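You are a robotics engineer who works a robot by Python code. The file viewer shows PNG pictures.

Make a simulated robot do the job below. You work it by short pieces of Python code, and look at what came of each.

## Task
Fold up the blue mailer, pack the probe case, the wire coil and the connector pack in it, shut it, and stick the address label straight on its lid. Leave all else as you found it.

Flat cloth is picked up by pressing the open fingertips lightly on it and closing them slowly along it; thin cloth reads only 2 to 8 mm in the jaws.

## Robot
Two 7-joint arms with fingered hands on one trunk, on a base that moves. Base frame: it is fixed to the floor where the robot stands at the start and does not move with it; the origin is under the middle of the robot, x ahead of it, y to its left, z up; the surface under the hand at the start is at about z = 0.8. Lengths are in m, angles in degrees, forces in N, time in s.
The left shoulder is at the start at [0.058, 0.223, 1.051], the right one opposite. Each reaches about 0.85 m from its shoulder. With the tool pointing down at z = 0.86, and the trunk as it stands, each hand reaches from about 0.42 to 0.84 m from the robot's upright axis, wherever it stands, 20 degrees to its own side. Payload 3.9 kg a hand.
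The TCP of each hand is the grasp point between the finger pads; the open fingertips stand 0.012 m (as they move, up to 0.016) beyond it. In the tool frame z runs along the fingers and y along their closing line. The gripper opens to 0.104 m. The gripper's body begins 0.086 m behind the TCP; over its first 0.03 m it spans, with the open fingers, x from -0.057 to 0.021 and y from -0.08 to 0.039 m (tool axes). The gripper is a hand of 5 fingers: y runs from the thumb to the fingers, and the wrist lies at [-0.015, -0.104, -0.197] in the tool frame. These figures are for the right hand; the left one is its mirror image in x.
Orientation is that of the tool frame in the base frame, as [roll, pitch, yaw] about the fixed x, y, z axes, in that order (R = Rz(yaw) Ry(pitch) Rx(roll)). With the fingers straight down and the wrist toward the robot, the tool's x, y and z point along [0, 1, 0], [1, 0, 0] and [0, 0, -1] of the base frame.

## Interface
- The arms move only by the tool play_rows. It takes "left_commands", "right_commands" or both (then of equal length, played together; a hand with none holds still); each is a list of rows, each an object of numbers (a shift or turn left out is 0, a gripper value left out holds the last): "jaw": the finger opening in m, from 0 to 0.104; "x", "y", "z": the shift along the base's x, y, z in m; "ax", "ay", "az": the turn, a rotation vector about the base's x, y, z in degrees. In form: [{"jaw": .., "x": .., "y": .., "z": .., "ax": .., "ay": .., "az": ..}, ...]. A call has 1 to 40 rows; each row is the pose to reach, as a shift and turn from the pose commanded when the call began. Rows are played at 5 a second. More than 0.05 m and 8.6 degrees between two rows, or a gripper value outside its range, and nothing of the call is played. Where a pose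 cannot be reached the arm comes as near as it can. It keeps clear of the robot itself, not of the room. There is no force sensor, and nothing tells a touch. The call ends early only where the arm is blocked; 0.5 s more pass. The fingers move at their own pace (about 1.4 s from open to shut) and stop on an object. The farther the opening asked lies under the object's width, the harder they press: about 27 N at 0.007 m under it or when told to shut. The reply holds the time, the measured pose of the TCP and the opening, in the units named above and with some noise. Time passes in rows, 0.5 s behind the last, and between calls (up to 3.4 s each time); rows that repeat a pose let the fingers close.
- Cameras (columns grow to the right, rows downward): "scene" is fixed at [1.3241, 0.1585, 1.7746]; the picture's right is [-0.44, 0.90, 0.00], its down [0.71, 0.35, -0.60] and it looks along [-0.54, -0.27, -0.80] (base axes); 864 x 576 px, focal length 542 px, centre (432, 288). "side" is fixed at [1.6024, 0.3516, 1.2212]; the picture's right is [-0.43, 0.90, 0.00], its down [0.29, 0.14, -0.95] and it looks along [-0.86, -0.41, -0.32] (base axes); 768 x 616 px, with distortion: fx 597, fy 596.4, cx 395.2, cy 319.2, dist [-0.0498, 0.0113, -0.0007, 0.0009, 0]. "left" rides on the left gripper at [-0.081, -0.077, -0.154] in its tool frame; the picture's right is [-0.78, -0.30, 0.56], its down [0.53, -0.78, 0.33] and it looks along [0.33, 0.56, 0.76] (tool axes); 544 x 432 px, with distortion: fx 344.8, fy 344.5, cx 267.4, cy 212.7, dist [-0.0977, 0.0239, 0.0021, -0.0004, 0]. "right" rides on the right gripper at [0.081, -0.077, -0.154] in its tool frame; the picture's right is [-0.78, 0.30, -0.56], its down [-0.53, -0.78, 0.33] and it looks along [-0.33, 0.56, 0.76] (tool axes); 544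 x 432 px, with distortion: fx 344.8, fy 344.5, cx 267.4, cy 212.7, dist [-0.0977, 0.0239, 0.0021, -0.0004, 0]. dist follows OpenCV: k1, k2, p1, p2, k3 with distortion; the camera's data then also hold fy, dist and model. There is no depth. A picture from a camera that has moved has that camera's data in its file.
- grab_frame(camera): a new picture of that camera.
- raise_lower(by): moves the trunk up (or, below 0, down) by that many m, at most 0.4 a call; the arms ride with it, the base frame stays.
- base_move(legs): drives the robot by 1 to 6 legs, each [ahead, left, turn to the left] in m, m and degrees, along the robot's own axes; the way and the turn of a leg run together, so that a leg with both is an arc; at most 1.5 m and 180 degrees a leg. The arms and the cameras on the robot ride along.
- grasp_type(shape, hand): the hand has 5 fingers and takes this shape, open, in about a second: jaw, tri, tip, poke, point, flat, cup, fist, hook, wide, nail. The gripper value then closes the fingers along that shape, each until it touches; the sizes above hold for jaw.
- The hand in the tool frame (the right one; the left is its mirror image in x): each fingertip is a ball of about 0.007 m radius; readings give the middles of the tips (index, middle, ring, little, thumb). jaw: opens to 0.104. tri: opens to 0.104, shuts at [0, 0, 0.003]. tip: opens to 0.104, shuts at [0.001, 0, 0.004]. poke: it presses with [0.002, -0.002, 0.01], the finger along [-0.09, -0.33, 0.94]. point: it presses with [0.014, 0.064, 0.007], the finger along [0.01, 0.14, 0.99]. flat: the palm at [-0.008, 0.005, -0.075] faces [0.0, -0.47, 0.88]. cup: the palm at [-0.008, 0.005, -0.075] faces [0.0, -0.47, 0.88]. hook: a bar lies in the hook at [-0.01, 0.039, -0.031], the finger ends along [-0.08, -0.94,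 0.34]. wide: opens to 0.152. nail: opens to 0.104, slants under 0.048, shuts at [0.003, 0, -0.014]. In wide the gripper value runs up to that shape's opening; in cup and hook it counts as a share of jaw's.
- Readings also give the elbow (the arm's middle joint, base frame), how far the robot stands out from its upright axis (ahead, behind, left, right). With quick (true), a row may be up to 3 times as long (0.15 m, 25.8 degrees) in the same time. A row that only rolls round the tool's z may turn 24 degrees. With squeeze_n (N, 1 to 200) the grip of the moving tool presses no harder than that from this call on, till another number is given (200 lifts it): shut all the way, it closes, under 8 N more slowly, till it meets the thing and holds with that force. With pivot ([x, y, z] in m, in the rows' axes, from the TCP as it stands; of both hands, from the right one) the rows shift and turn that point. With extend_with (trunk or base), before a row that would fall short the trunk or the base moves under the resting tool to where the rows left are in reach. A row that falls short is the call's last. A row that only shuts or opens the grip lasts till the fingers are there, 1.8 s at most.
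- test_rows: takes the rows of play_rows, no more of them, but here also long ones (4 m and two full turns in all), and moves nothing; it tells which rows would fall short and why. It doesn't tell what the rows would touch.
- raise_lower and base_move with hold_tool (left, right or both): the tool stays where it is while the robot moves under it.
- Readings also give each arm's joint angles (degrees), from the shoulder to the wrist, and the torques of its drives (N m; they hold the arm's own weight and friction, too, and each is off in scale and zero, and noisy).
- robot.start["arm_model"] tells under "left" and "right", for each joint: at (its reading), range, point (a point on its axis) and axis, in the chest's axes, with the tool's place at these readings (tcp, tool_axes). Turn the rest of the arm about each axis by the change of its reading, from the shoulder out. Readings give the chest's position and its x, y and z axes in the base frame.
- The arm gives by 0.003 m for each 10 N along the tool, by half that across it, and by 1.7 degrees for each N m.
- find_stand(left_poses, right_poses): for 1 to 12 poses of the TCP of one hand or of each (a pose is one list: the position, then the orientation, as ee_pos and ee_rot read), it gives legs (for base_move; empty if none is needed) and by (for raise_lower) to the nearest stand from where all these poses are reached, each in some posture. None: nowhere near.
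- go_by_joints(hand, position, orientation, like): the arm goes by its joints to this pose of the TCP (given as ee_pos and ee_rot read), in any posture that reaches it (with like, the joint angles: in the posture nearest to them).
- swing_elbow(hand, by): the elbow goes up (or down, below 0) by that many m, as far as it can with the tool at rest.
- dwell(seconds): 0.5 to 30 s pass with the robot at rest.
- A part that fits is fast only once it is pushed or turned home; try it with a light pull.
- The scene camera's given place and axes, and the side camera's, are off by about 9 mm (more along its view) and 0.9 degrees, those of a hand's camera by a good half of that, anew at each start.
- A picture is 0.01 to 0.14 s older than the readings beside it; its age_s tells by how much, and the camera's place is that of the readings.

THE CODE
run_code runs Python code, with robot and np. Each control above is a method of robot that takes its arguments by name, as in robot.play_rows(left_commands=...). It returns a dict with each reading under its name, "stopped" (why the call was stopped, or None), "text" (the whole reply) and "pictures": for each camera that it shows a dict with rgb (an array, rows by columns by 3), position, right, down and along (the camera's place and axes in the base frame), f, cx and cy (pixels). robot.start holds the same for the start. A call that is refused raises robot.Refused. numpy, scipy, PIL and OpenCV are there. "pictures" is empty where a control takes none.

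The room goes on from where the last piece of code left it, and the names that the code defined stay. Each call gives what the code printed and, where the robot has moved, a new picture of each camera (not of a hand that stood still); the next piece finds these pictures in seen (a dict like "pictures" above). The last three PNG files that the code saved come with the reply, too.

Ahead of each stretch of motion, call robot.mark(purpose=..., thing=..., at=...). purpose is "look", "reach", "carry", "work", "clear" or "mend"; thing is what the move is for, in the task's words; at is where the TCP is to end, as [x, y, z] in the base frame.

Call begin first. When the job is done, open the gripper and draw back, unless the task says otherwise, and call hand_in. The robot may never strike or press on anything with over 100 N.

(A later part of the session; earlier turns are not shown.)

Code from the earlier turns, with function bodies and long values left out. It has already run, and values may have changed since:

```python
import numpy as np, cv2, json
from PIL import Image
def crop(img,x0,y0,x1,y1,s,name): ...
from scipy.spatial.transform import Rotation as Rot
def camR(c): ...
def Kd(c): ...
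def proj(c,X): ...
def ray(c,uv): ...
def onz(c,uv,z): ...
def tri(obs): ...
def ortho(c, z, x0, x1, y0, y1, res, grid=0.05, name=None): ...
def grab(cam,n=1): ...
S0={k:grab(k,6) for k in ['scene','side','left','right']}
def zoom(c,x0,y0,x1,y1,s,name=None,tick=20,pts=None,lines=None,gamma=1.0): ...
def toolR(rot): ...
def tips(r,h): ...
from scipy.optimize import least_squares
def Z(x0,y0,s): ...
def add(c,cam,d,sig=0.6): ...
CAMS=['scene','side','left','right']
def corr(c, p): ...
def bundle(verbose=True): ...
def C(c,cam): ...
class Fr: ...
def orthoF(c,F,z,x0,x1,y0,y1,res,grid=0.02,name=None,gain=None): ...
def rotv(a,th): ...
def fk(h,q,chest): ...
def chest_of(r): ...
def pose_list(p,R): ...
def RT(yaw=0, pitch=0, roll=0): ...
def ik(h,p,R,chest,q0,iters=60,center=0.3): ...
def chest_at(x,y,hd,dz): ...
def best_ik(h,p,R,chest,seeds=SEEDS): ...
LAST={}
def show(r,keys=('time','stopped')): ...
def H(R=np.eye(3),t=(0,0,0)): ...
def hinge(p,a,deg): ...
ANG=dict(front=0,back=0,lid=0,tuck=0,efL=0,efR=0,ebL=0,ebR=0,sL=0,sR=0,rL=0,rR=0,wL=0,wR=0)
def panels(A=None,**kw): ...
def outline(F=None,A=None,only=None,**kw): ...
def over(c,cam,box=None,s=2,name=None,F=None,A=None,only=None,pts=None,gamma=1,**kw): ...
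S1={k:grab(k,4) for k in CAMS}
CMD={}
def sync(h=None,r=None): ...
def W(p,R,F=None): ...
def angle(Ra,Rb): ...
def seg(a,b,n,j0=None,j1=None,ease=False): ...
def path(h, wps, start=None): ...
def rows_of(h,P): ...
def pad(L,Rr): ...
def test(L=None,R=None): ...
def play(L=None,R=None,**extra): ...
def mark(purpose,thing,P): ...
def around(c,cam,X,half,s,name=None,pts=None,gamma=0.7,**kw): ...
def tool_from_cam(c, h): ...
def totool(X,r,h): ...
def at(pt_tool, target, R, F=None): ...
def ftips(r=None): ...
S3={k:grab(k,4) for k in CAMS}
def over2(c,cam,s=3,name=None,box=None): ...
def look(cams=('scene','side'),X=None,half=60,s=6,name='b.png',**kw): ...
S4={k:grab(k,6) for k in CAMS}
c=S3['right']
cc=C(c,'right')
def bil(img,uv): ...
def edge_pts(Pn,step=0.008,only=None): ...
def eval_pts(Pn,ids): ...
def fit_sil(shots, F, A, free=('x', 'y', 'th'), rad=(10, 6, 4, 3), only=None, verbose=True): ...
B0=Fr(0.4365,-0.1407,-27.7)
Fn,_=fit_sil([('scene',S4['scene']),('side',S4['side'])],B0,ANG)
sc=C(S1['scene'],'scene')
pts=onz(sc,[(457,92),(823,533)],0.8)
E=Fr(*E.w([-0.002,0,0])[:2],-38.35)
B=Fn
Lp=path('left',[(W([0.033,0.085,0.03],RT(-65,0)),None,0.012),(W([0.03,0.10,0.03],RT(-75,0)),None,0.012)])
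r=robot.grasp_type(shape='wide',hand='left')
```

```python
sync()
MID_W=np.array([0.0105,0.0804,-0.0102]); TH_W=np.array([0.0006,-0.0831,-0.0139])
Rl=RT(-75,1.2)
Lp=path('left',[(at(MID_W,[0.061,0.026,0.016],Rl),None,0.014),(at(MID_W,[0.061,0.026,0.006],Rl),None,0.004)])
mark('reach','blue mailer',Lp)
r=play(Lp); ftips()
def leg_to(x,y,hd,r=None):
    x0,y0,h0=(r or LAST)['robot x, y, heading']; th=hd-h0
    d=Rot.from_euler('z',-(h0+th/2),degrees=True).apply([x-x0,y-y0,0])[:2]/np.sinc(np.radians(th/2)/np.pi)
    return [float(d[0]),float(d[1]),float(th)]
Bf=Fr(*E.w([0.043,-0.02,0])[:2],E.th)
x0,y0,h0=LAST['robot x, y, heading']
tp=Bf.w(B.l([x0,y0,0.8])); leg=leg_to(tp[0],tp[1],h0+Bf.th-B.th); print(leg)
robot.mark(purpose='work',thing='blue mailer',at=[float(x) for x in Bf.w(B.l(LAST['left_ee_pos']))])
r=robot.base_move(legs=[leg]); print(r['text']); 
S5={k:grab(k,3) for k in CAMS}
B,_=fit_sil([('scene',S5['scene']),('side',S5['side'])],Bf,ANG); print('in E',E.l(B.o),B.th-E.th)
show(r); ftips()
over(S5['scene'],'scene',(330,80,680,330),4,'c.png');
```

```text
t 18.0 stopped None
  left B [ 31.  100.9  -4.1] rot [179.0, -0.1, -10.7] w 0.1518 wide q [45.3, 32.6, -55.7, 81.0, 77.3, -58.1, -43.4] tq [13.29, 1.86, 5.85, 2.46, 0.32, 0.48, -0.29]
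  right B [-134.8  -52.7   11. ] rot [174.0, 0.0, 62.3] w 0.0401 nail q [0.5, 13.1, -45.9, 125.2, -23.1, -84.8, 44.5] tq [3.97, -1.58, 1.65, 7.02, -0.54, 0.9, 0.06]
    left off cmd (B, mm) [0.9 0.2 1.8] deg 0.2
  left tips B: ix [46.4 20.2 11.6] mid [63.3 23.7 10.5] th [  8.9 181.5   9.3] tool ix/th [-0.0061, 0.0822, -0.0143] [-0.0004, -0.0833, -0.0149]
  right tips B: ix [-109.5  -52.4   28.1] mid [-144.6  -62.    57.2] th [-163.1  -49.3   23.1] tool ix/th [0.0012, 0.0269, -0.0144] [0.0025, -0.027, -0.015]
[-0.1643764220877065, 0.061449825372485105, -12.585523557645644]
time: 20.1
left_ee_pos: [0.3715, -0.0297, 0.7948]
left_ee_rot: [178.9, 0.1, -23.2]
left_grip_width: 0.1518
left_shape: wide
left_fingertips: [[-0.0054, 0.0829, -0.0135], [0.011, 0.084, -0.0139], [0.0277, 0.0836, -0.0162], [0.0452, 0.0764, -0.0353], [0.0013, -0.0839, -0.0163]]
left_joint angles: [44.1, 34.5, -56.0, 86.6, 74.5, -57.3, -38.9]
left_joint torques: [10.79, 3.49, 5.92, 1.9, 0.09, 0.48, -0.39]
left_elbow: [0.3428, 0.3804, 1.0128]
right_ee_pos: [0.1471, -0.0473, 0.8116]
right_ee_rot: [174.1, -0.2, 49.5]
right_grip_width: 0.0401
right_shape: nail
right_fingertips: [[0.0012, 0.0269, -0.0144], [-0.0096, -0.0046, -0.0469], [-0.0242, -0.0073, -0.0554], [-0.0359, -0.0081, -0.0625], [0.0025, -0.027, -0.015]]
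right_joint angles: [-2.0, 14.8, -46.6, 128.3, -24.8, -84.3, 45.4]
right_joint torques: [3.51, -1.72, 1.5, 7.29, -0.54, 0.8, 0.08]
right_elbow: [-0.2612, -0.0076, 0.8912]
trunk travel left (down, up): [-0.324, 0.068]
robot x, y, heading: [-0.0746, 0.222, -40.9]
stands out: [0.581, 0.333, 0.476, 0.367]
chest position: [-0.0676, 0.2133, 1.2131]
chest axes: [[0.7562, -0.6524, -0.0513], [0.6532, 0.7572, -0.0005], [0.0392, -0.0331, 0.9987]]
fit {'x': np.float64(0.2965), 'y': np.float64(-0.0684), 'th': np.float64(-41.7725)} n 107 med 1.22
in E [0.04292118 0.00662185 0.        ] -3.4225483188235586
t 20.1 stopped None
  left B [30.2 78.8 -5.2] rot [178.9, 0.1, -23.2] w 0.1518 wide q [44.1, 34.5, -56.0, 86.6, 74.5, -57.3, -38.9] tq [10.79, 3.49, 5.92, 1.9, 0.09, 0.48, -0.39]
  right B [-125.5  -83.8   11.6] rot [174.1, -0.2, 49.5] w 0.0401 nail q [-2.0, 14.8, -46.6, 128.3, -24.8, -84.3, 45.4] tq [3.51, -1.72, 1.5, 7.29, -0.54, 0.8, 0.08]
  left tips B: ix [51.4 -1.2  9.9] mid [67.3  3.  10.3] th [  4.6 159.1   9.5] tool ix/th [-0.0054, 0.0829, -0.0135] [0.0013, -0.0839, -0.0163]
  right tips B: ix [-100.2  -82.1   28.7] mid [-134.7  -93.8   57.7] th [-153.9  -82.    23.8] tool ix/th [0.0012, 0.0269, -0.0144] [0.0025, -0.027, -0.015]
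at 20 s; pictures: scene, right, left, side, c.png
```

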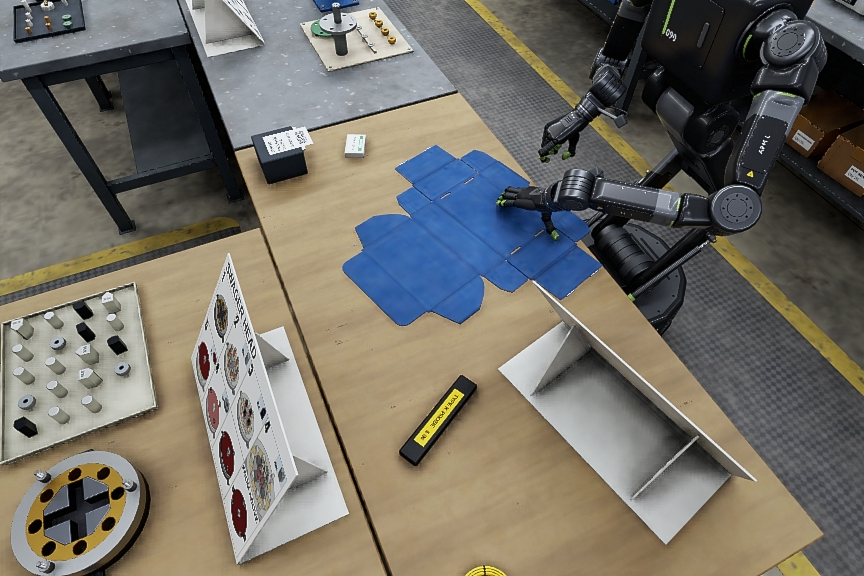

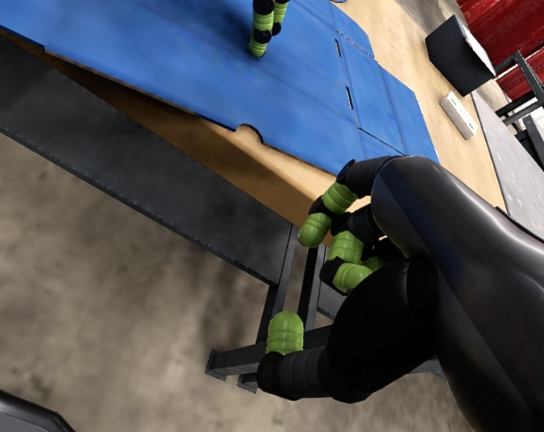

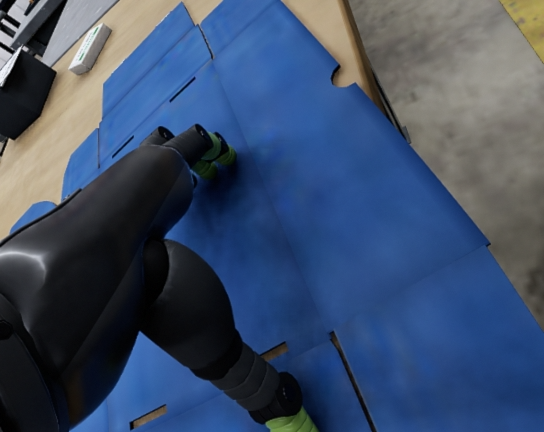

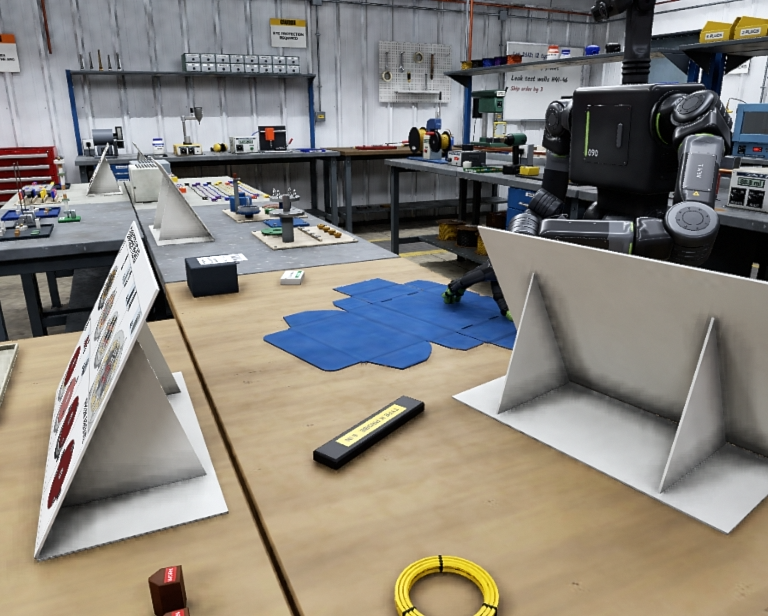

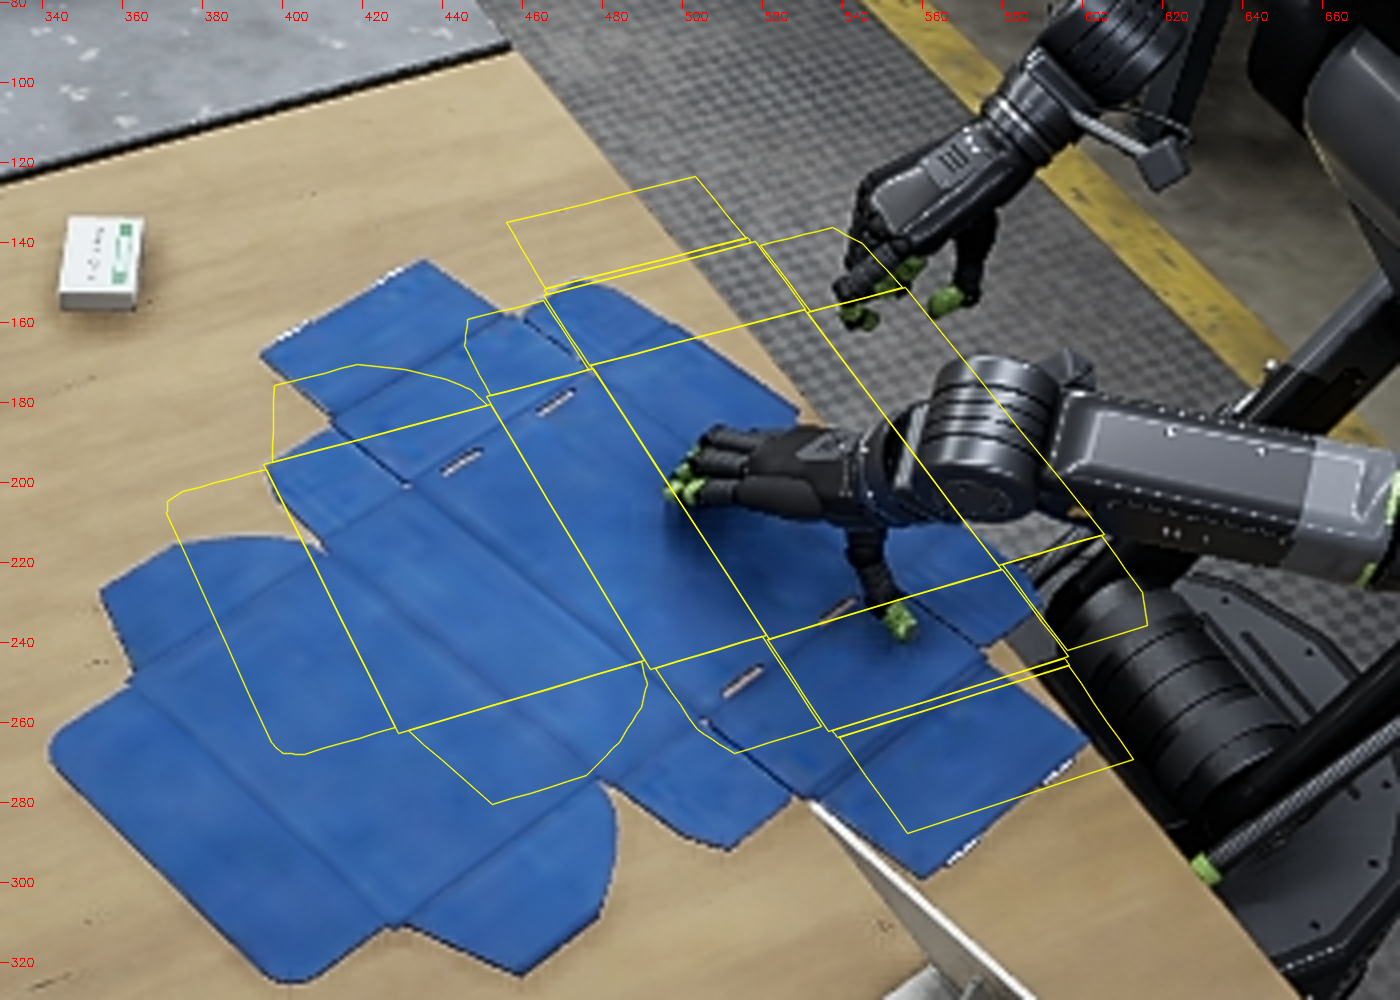

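```python
z5=Z(330,80,4); sc=C(S5['scene'],'scene')
pts=onz(sc,[z5(462,462),z5(556,403),z5(742,682)],0.803)
th=np.degrees(np.arctan2(*(pts[2]-pts[0])[[1,0]]))-90
F=Fr(0,0,th); o=pts[0]-F.R@np.array([0.043,-0.124,0])
B,_=fit_sil([('scene',S5['scene']),('side',S5['side'])],Fr(o[0],o[1],th),ANG); print('in E',E.l(B.o),B.th-E.th)
sync(); ftips()
print('robot in E',E.l([-0.0746,0.222,0.8]),-40.9-E.th)
def planE(c,cam,name):
    orthoF(C(c,cam),E,0.002,-0.2,0.7,-0.6,0.6,0.001,grid=0.05,name=name)
planE(S5['scene'],'scene','a.png')
over(S5['right'],'right',None,3,'b.png');
```

```text
fit {'x': np.float64(0.3994), 'y': np.float64(-0.1261), 'th': np.float64(-21.3156)} n 448 med 0.4
in E [0.15946586 0.02522693 0.        ] 17.034418128492803
  left tips B: ix [-69.2  -2.7   9.9] mid [-52.8  -4.4  10.3] th [-57.  163.8   9.5] tool ix/th [-0.0054, 0.0829, -0.0135] [0.0013, -0.0839, -0.0163]
  right tips B: ix [-239.5  -25.5   28.7] mid [-275.8  -24.4   57.7] th [-289.7   -6.6   23.8] tool ix/th [0.0012, 0.0269, -0.0144] [0.0025, -0.027, -0.015]
robot in E [-0.42829268  0.00410887  0.        ] -2.549999999999997
at 20 s; pictures: a.png, b.png
```

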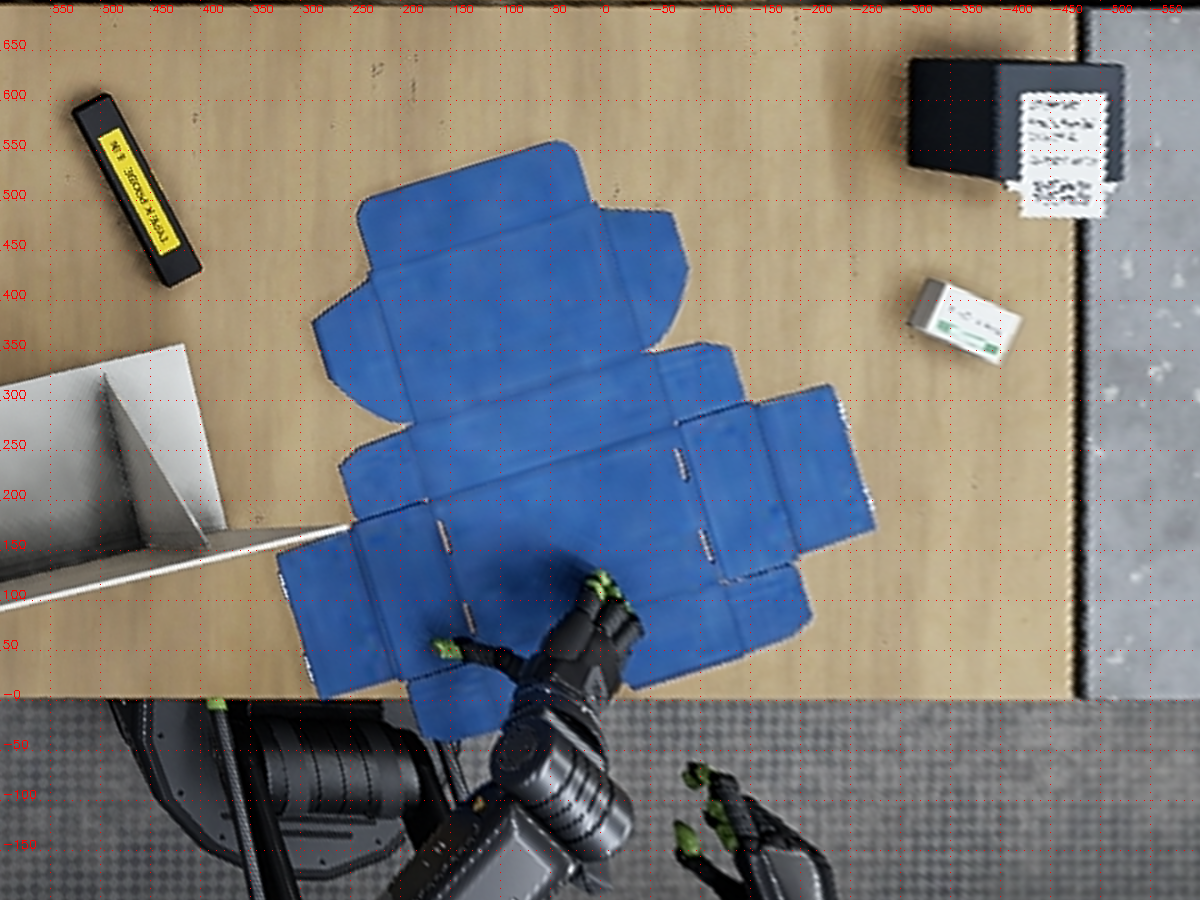

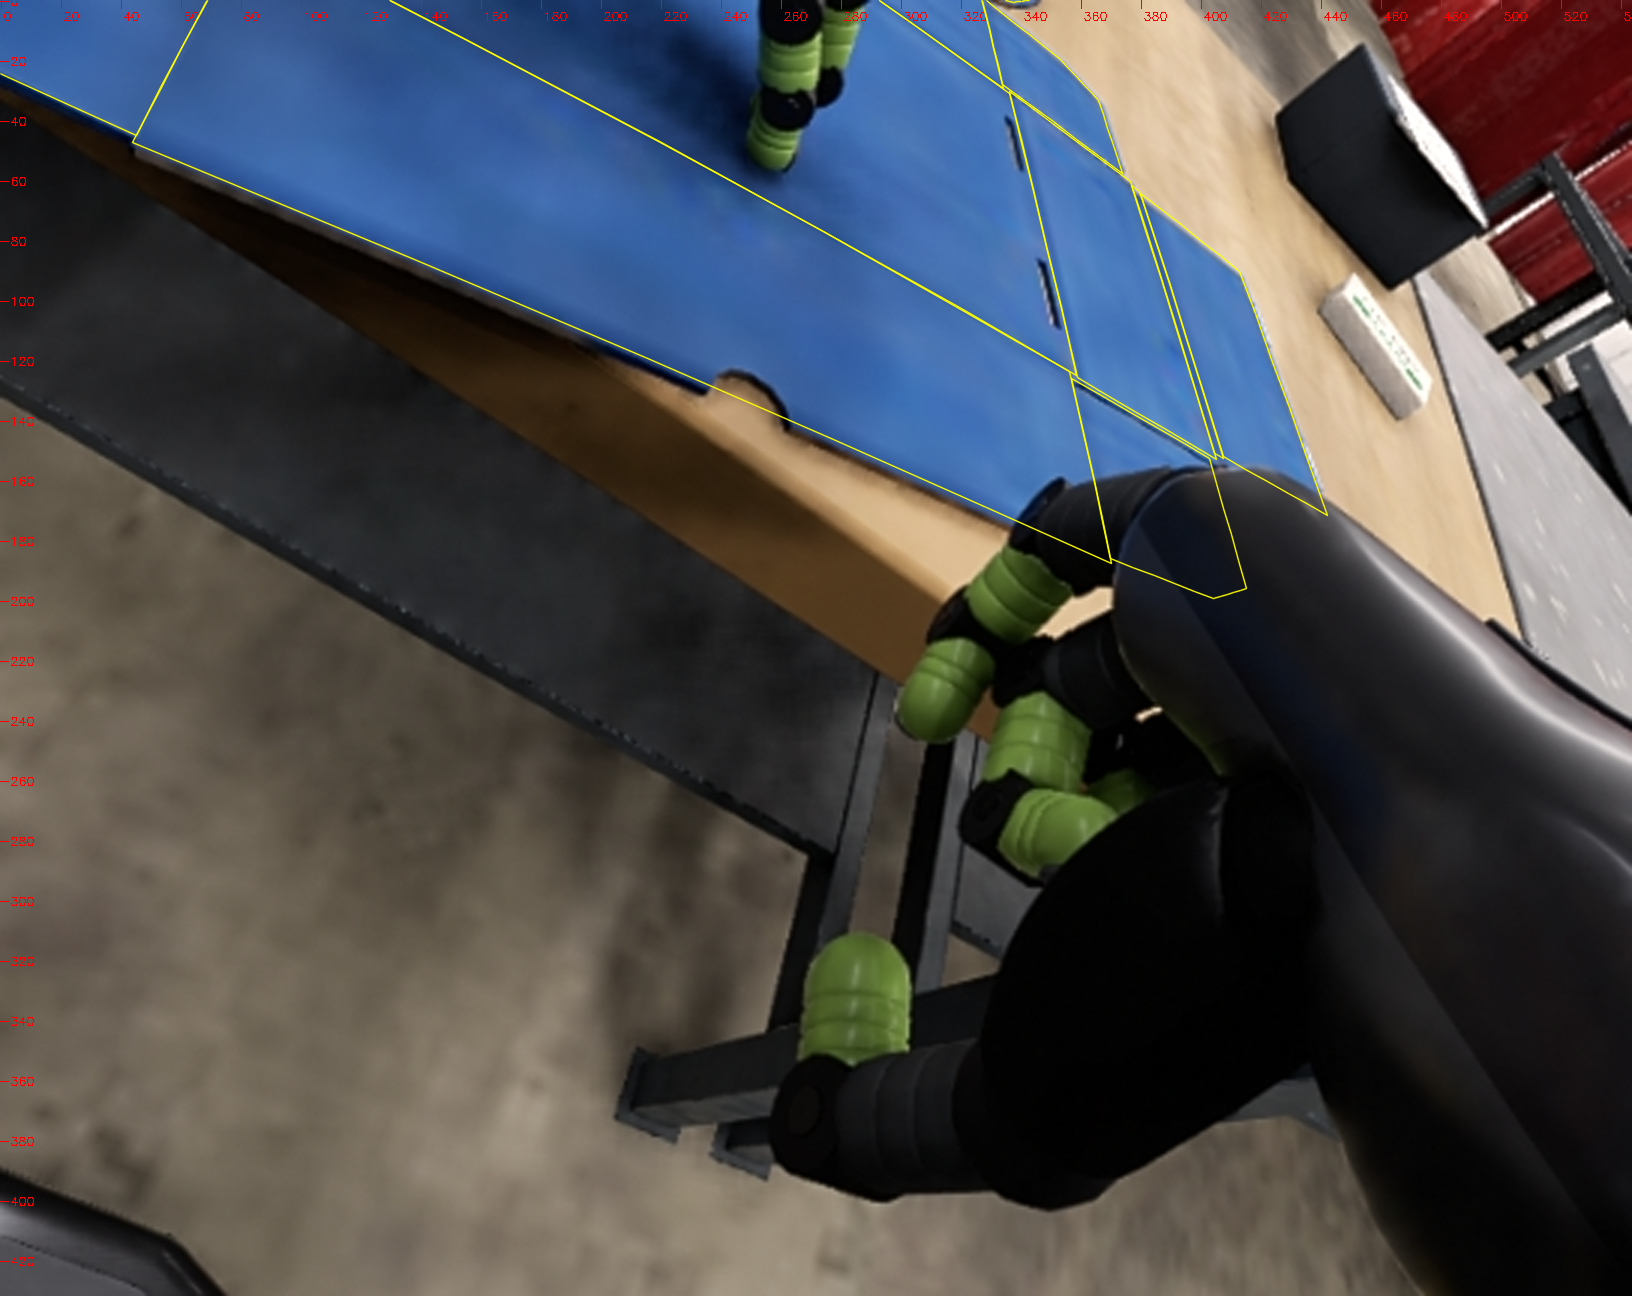

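```python
TH_J50=np.array([0.0002,-0.0334,0.0029])
CMD['left']=(CMD['left'][0]-np.array([0,0,0.002]),CMD['left'][1])
def curpose(h,F=None):
    F=F or B
    return F.l(CMD[h][0]),F.R.T@CMD[h][1]
pl,Rl=curpose('left')
Lp=path('left',[(W(pl+[0,0,0.04],Rl),None,0.02),(W([-0.13,0.13,0.07],RT(-50,25)),0.05,0.03),(at(TH_J50,[-0.185,0.112,0.015],RT(-15,55)),0.05,0.03),(at(TH_J50,[-0.175,0.112,-0.016],RT(-15,60)),0.05,0.02)])
Rp=path('right',[(W([-0.22,-0.09,0.06],RT(-5,4)),0.098,0.03),(W([-0.06,-0.09,0.06],RT(45,0)),0.098,0.03),(W([0.04,-0.04,0.035],RT(80,0)),0.098,0.03),(W([0.04,-0.04,0.018],RT(80,0)),None,0.017),(W([0.04,-0.04,0.0085],RT(80,0)),None,0.004)])
print(len(Lp),len(Rp))
def thumb_arc(th,r=0.064,off=0.0095):
    t=np.radians(th); return np.array([-0.081-r*np.cos(t)-off*np.sin(t),0.112,0.0015+r*np.sin(t)-off*np.cos(t)])
fold=[(at(TH_J50,thumb_arc(t),RT(-15*(1-min(t,90)/90),max(0,60-0.55*t))),None,0.02) for t in range(0,121,10)]
test(Lp+path('left',fold,start=Lp[-1][:2]),Rp);
```

```text
18 20
test 32 rows: right hand would fall short: row 15, 16, 17, 18, 19, 20, 21, 22, 23, 24, 25, 26, 27, 28, 29, 30, 31, 32 (row 15: the arm is stretched; short by 0.024 m and 7.0 degrees; the last pose is in reach with the trunk moved by -0.15 m; with extend_with the robot looks for a place from which the rows are in reach)
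left fingertips at the last pose, as now bent (base frame): [[0.493, -0.051, 0.88], [0.5, -0.036, 0.88], [0.506, -0.02, 0.883], [0.504, -0.001, 0.902], [0.339, 0.016, 0.882]]
right fingertips at the last pose, as now bent (base frame): [[0.433, -0.156, 0.823], [0.426, -0.188, 0.856], [0.438, -0.199, 0.864], [0.447, -0.205, 0.871], [0.404, -0.201, 0.824]]
at 20 s; pictures: scene, side
```

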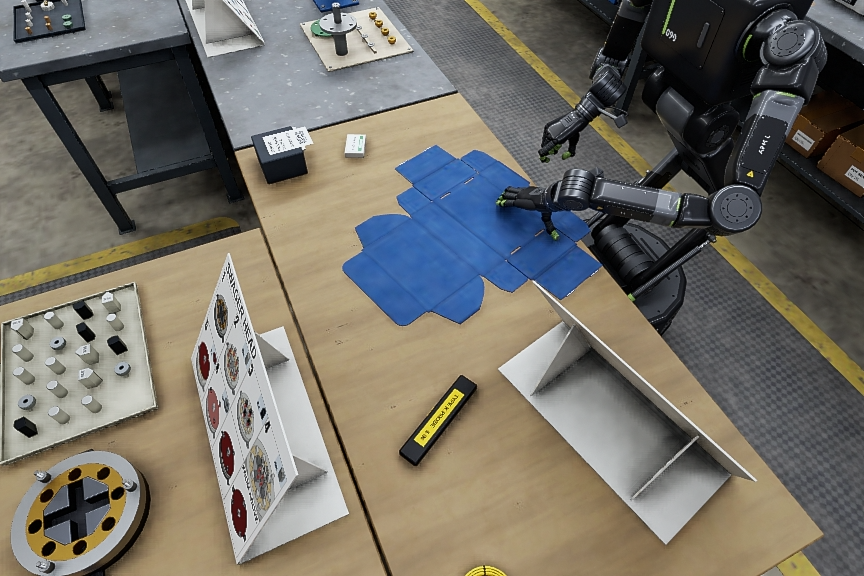

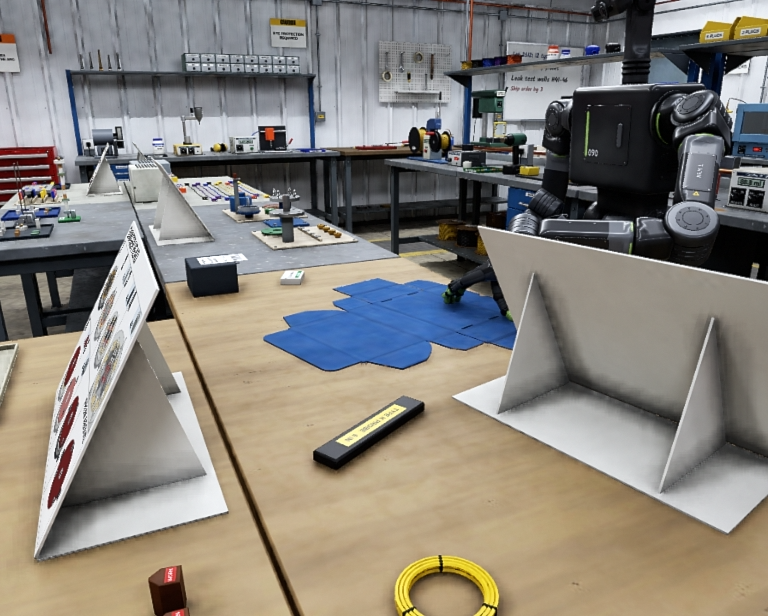

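```python
Rh=RT(48,0)
Rp=path('right',[(W([-0.22,-0.09,0.06],RT(-5,4)),0.098,0.025),(W([-0.06,-0.09,0.06],RT(28,0)),0.098,0.025),(W([0.028,-0.04,0.035],Rh),0.098,0.025),(W([0.028,-0.04,0.018],Rh),None,0.017),(W([0.028,-0.04,0.0085],Rh),None,0.004)])
print(len(Lp),len(Rp))
r=test(Lp+path('left',fold,start=Lp[-1][:2]),Rp)
if r['text'].startswith('every row'):
    mark('reach','blue mailer front wall',Lp)
    r=play(Lp,Rp); ftips()
    over(grab('left',2),'left',None,3,'a.png');
```

```text
18 20
test 32 rows: right hand would fall short: row 18, 19, 20, 21, 22, 23, 24, 25, 26, 27, 28, 29, 30, 31, 32 (row 18: the arm is stretched; short by 0.004 m and 0.0 degrees; the last pose is in reach with the trunk moved by -0.15 m; with extend_with the robot looks for a place from which the rows are in reach)
left fingertips at the last pose, as now bent (base frame): [[0.493, -0.051, 0.88], [0.5, -0.036, 0.88], [0.506, -0.02, 0.883], [0.504, -0.001, 0.902], [0.339, 0.016, 0.882]]
right fingertips at the last pose, as now bent (base frame): [[0.433, -0.162, 0.823], [0.409, -0.185, 0.856], [0.414, -0.201, 0.864], [0.418, -0.211, 0.871], [0.384, -0.185, 0.824]]
at 20 s; pictures: scene, side
```

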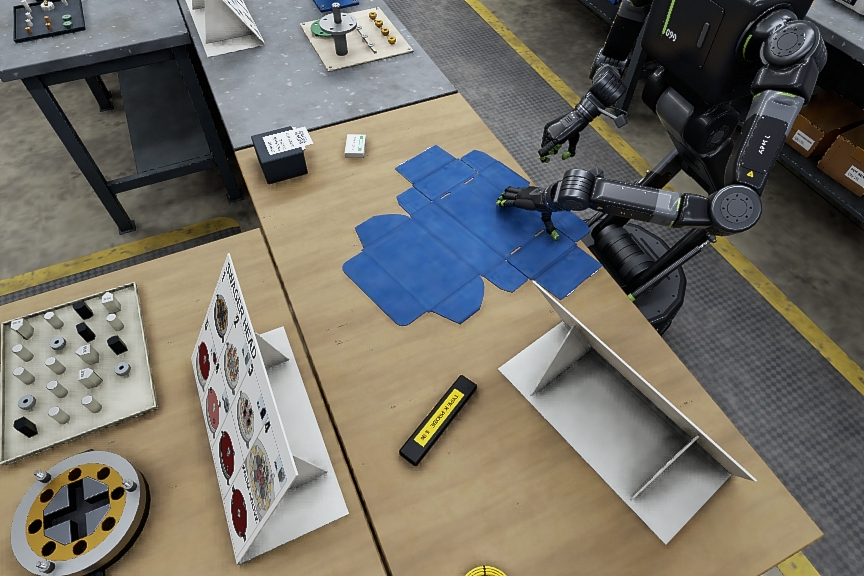

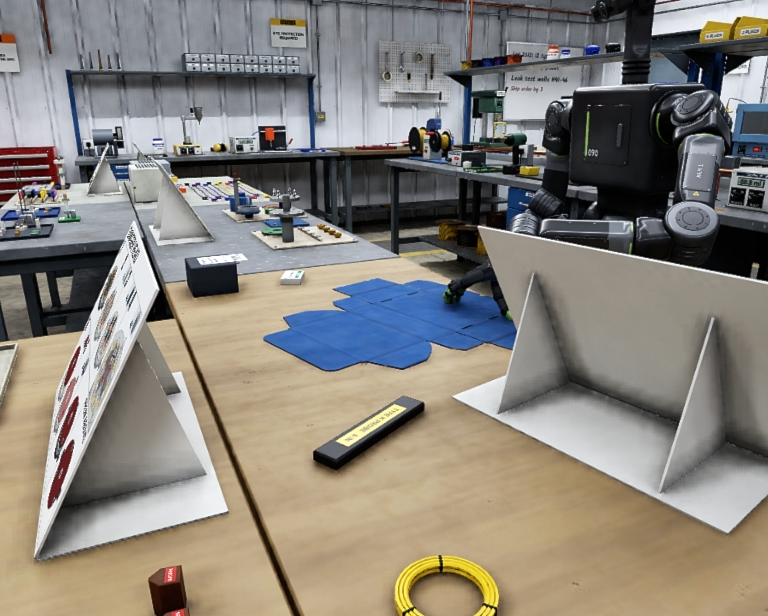

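```python
Rh=RT(35,0)
Rp=path('right',[(W([-0.22,-0.09,0.06],RT(-5,4)),0.098,0.025),(W([-0.06,-0.09,0.06],RT(20,0)),0.098,0.025),(W([0.024,-0.04,0.035],Rh),0.098,0.025),(W([0.024,-0.04,0.018],Rh),None,0.017),(W([0.024,-0.04,0.0085],Rh),None,0.004)])
print(len(Lp),len(Rp))
r=test(Lp+path('left',fold,start=Lp[-1][:2]),Rp)
if r['text'].startswith('every row'):
    mark('reach','blue mailer front wall',Lp)
    r=play(Lp,Rp); ftips()
    over(grab('left',2),'left',None,3,'a.png');
```

```text
18 20
test 32 rows: every row is in reach
left fingertips at the last pose, as now bent (base frame): [[0.493, -0.051, 0.88], [0.5, -0.036, 0.88], [0.506, -0.02, 0.883], [0.504, -0.001, 0.902], [0.339, 0.016, 0.882]]
right fingertips at the last pose, as now bent (base frame): [[0.431, -0.166, 0.823], [0.403, -0.184, 0.856], [0.404, -0.2, 0.864], [0.406, -0.211, 0.871], [0.379, -0.178, 0.824]]
t 25.9 stopped None
  left B [-161.8  106.8   16. ] rot [120.1, 0.4, 54.1] w 0.049 wide q [-16.2, 14.1, -40.4, 101.8, -111.2, -50.9, 111.7] tq [1.31, -0.51, 1.28, 6.17, -0.75, -0.45, -0.22]
  right B [ 21.3 -41.8  10.9] rot [-179.8, -0.9, 103.7] w 0.0957 nail q [54.9, 5.0, -49.8, 53.2, 55.1, -56.6, -25.0] tq [11.76, 1.62, 3.07, 2.67, -0.56, 0.46, -0.02]
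    left off cmd (B, mm) [-0.5 -1.3  1.6] deg 0.6
    right off cmd (B, mm) [-2.7 -1.8  2.4] deg 0.9
  left tips B: ix [-144.6   96.5   42. ] mid [-140.   112.9   42. ] th [-174.9  110.   -13.7] tool ix/th [-0.0058, 0.0321, 0.0037] [0.0, -0.0324, 0.0033]
  right tips B: ix [68.3 -9.5  7.8] mid [ 23.6 -52.8  57.7] th [-25.8 -74.6   9.7] tool ix/th [-0.0006, 0.057, 0.0029] [0.0001, -0.0574, 0.0014]
at 26 s; pictures: scene, right, left, side, a.png
```

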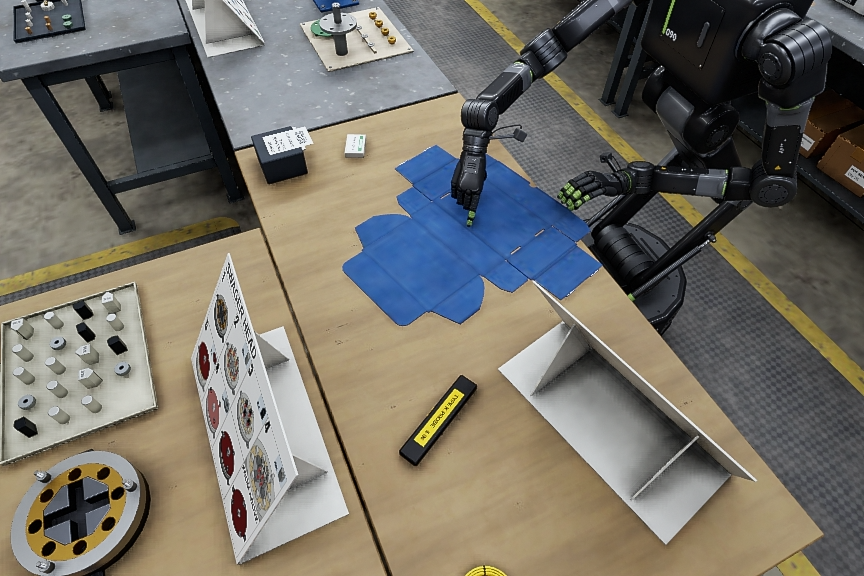

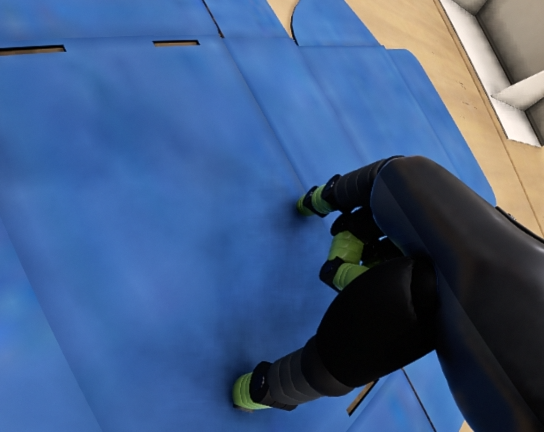

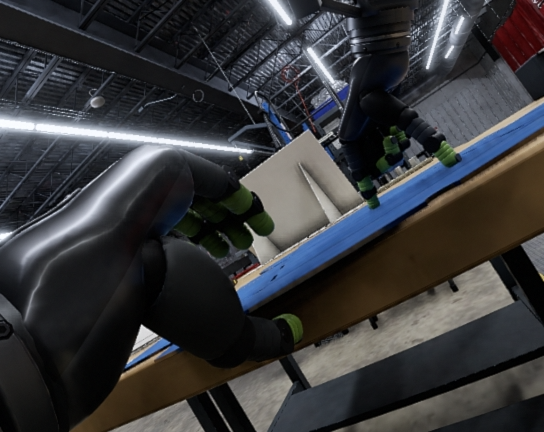

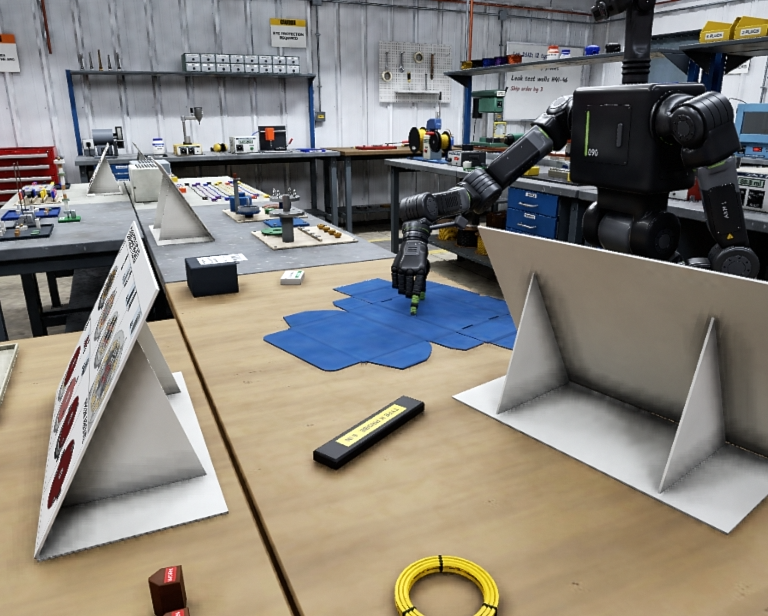

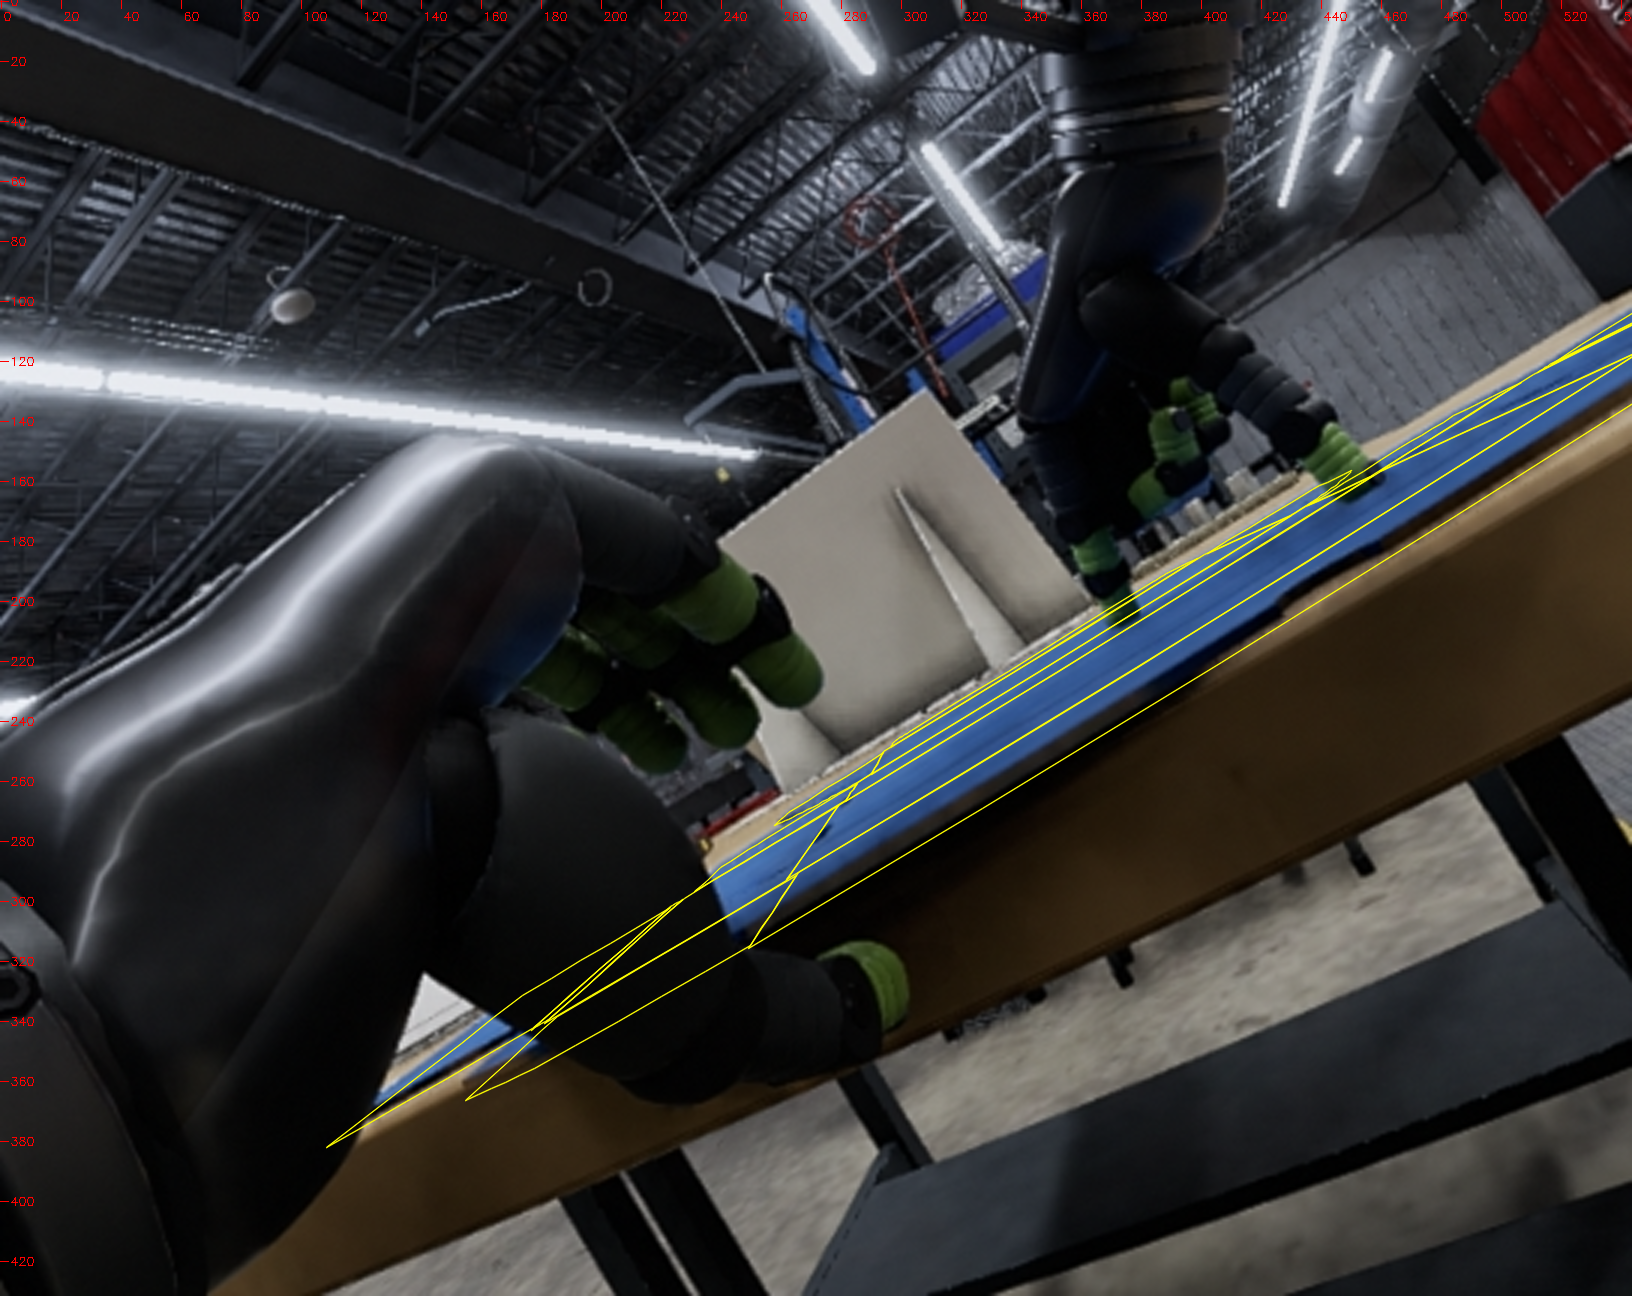

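```python
def thumb_arc(th,r=0.065,off=0.0095,v=0.112):
    t=np.radians(th); return np.array([-0.081-r*np.cos(t)-off*np.sin(t),v,0.0015+r*np.sin(t)-off*np.cos(t)])
def frontpose(t,**k): return at(TH_J50,thumb_arc(t,**k),RT(-15*(1-min(t,90)/90),max(0,60-0.55*t)))
Lp=path('left',[(at(TH_J50,[-0.147,0.113,-0.016],RT(-15,60)),None,0.01)]+[(frontpose(t),None,0.012) for t in range(0,121,10)])
mark('work','blue mailer front wall',Lp)
r=play(Lp); ftips()
S6={k:grab(k,2) for k in CAMS}
ANG['front']=120
a=over(S6['scene'],'scene',(400,110,640,310),4); b=over(S6['side'],'side',(320,200,560,400),4)
Image.fromarray(np.hstack([a,b])).save('a.png')
```

```text
t 30.3 stopped None
  left B [-27.6 109.6  66.3] rot [-179.4, 0.1, 68.1] w 0.0479 wide q [28.8, 13.8, -31.7, 106.2, -2.5, -97.3, 48.6] tq [13.02, 0.16, 4.83, 4.09, -0.91, 0.8, -0.13]
  right B [ 23.6 -43.4  12.4] rot [179.6, -0.8, 103.4] w 0.0861 nail q [54.8, 5.2, -49.6, 53.8, 54.7, -56.3, -24.5] tq [8.4, 2.09, 1.28, 1.18, -0.57, -1.38, -0.09]
    left off cmd (B, mm) [-4.2 -2.2  0.9] deg 0.8
  left tips B: ix [  4.4 103.5  62.3] mid [  4.9 120.5  62. ] th [-58.5 108.4  64. ] tool ix/th [-0.0058, 0.0321, 0.0037] [-0.0015, -0.0309, 0.0026]
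  right tips B: ix [ 66.2 -12.    9.5] mid [ 25.4 -54.6  59.1] th [-20.9 -73.9   9.6] tool ix/th [0.0015, 0.0528, 0.0033] [0.0002, -0.054, 0.0024]
at 32 s; pictures: scene, right, left, side, a.png
```

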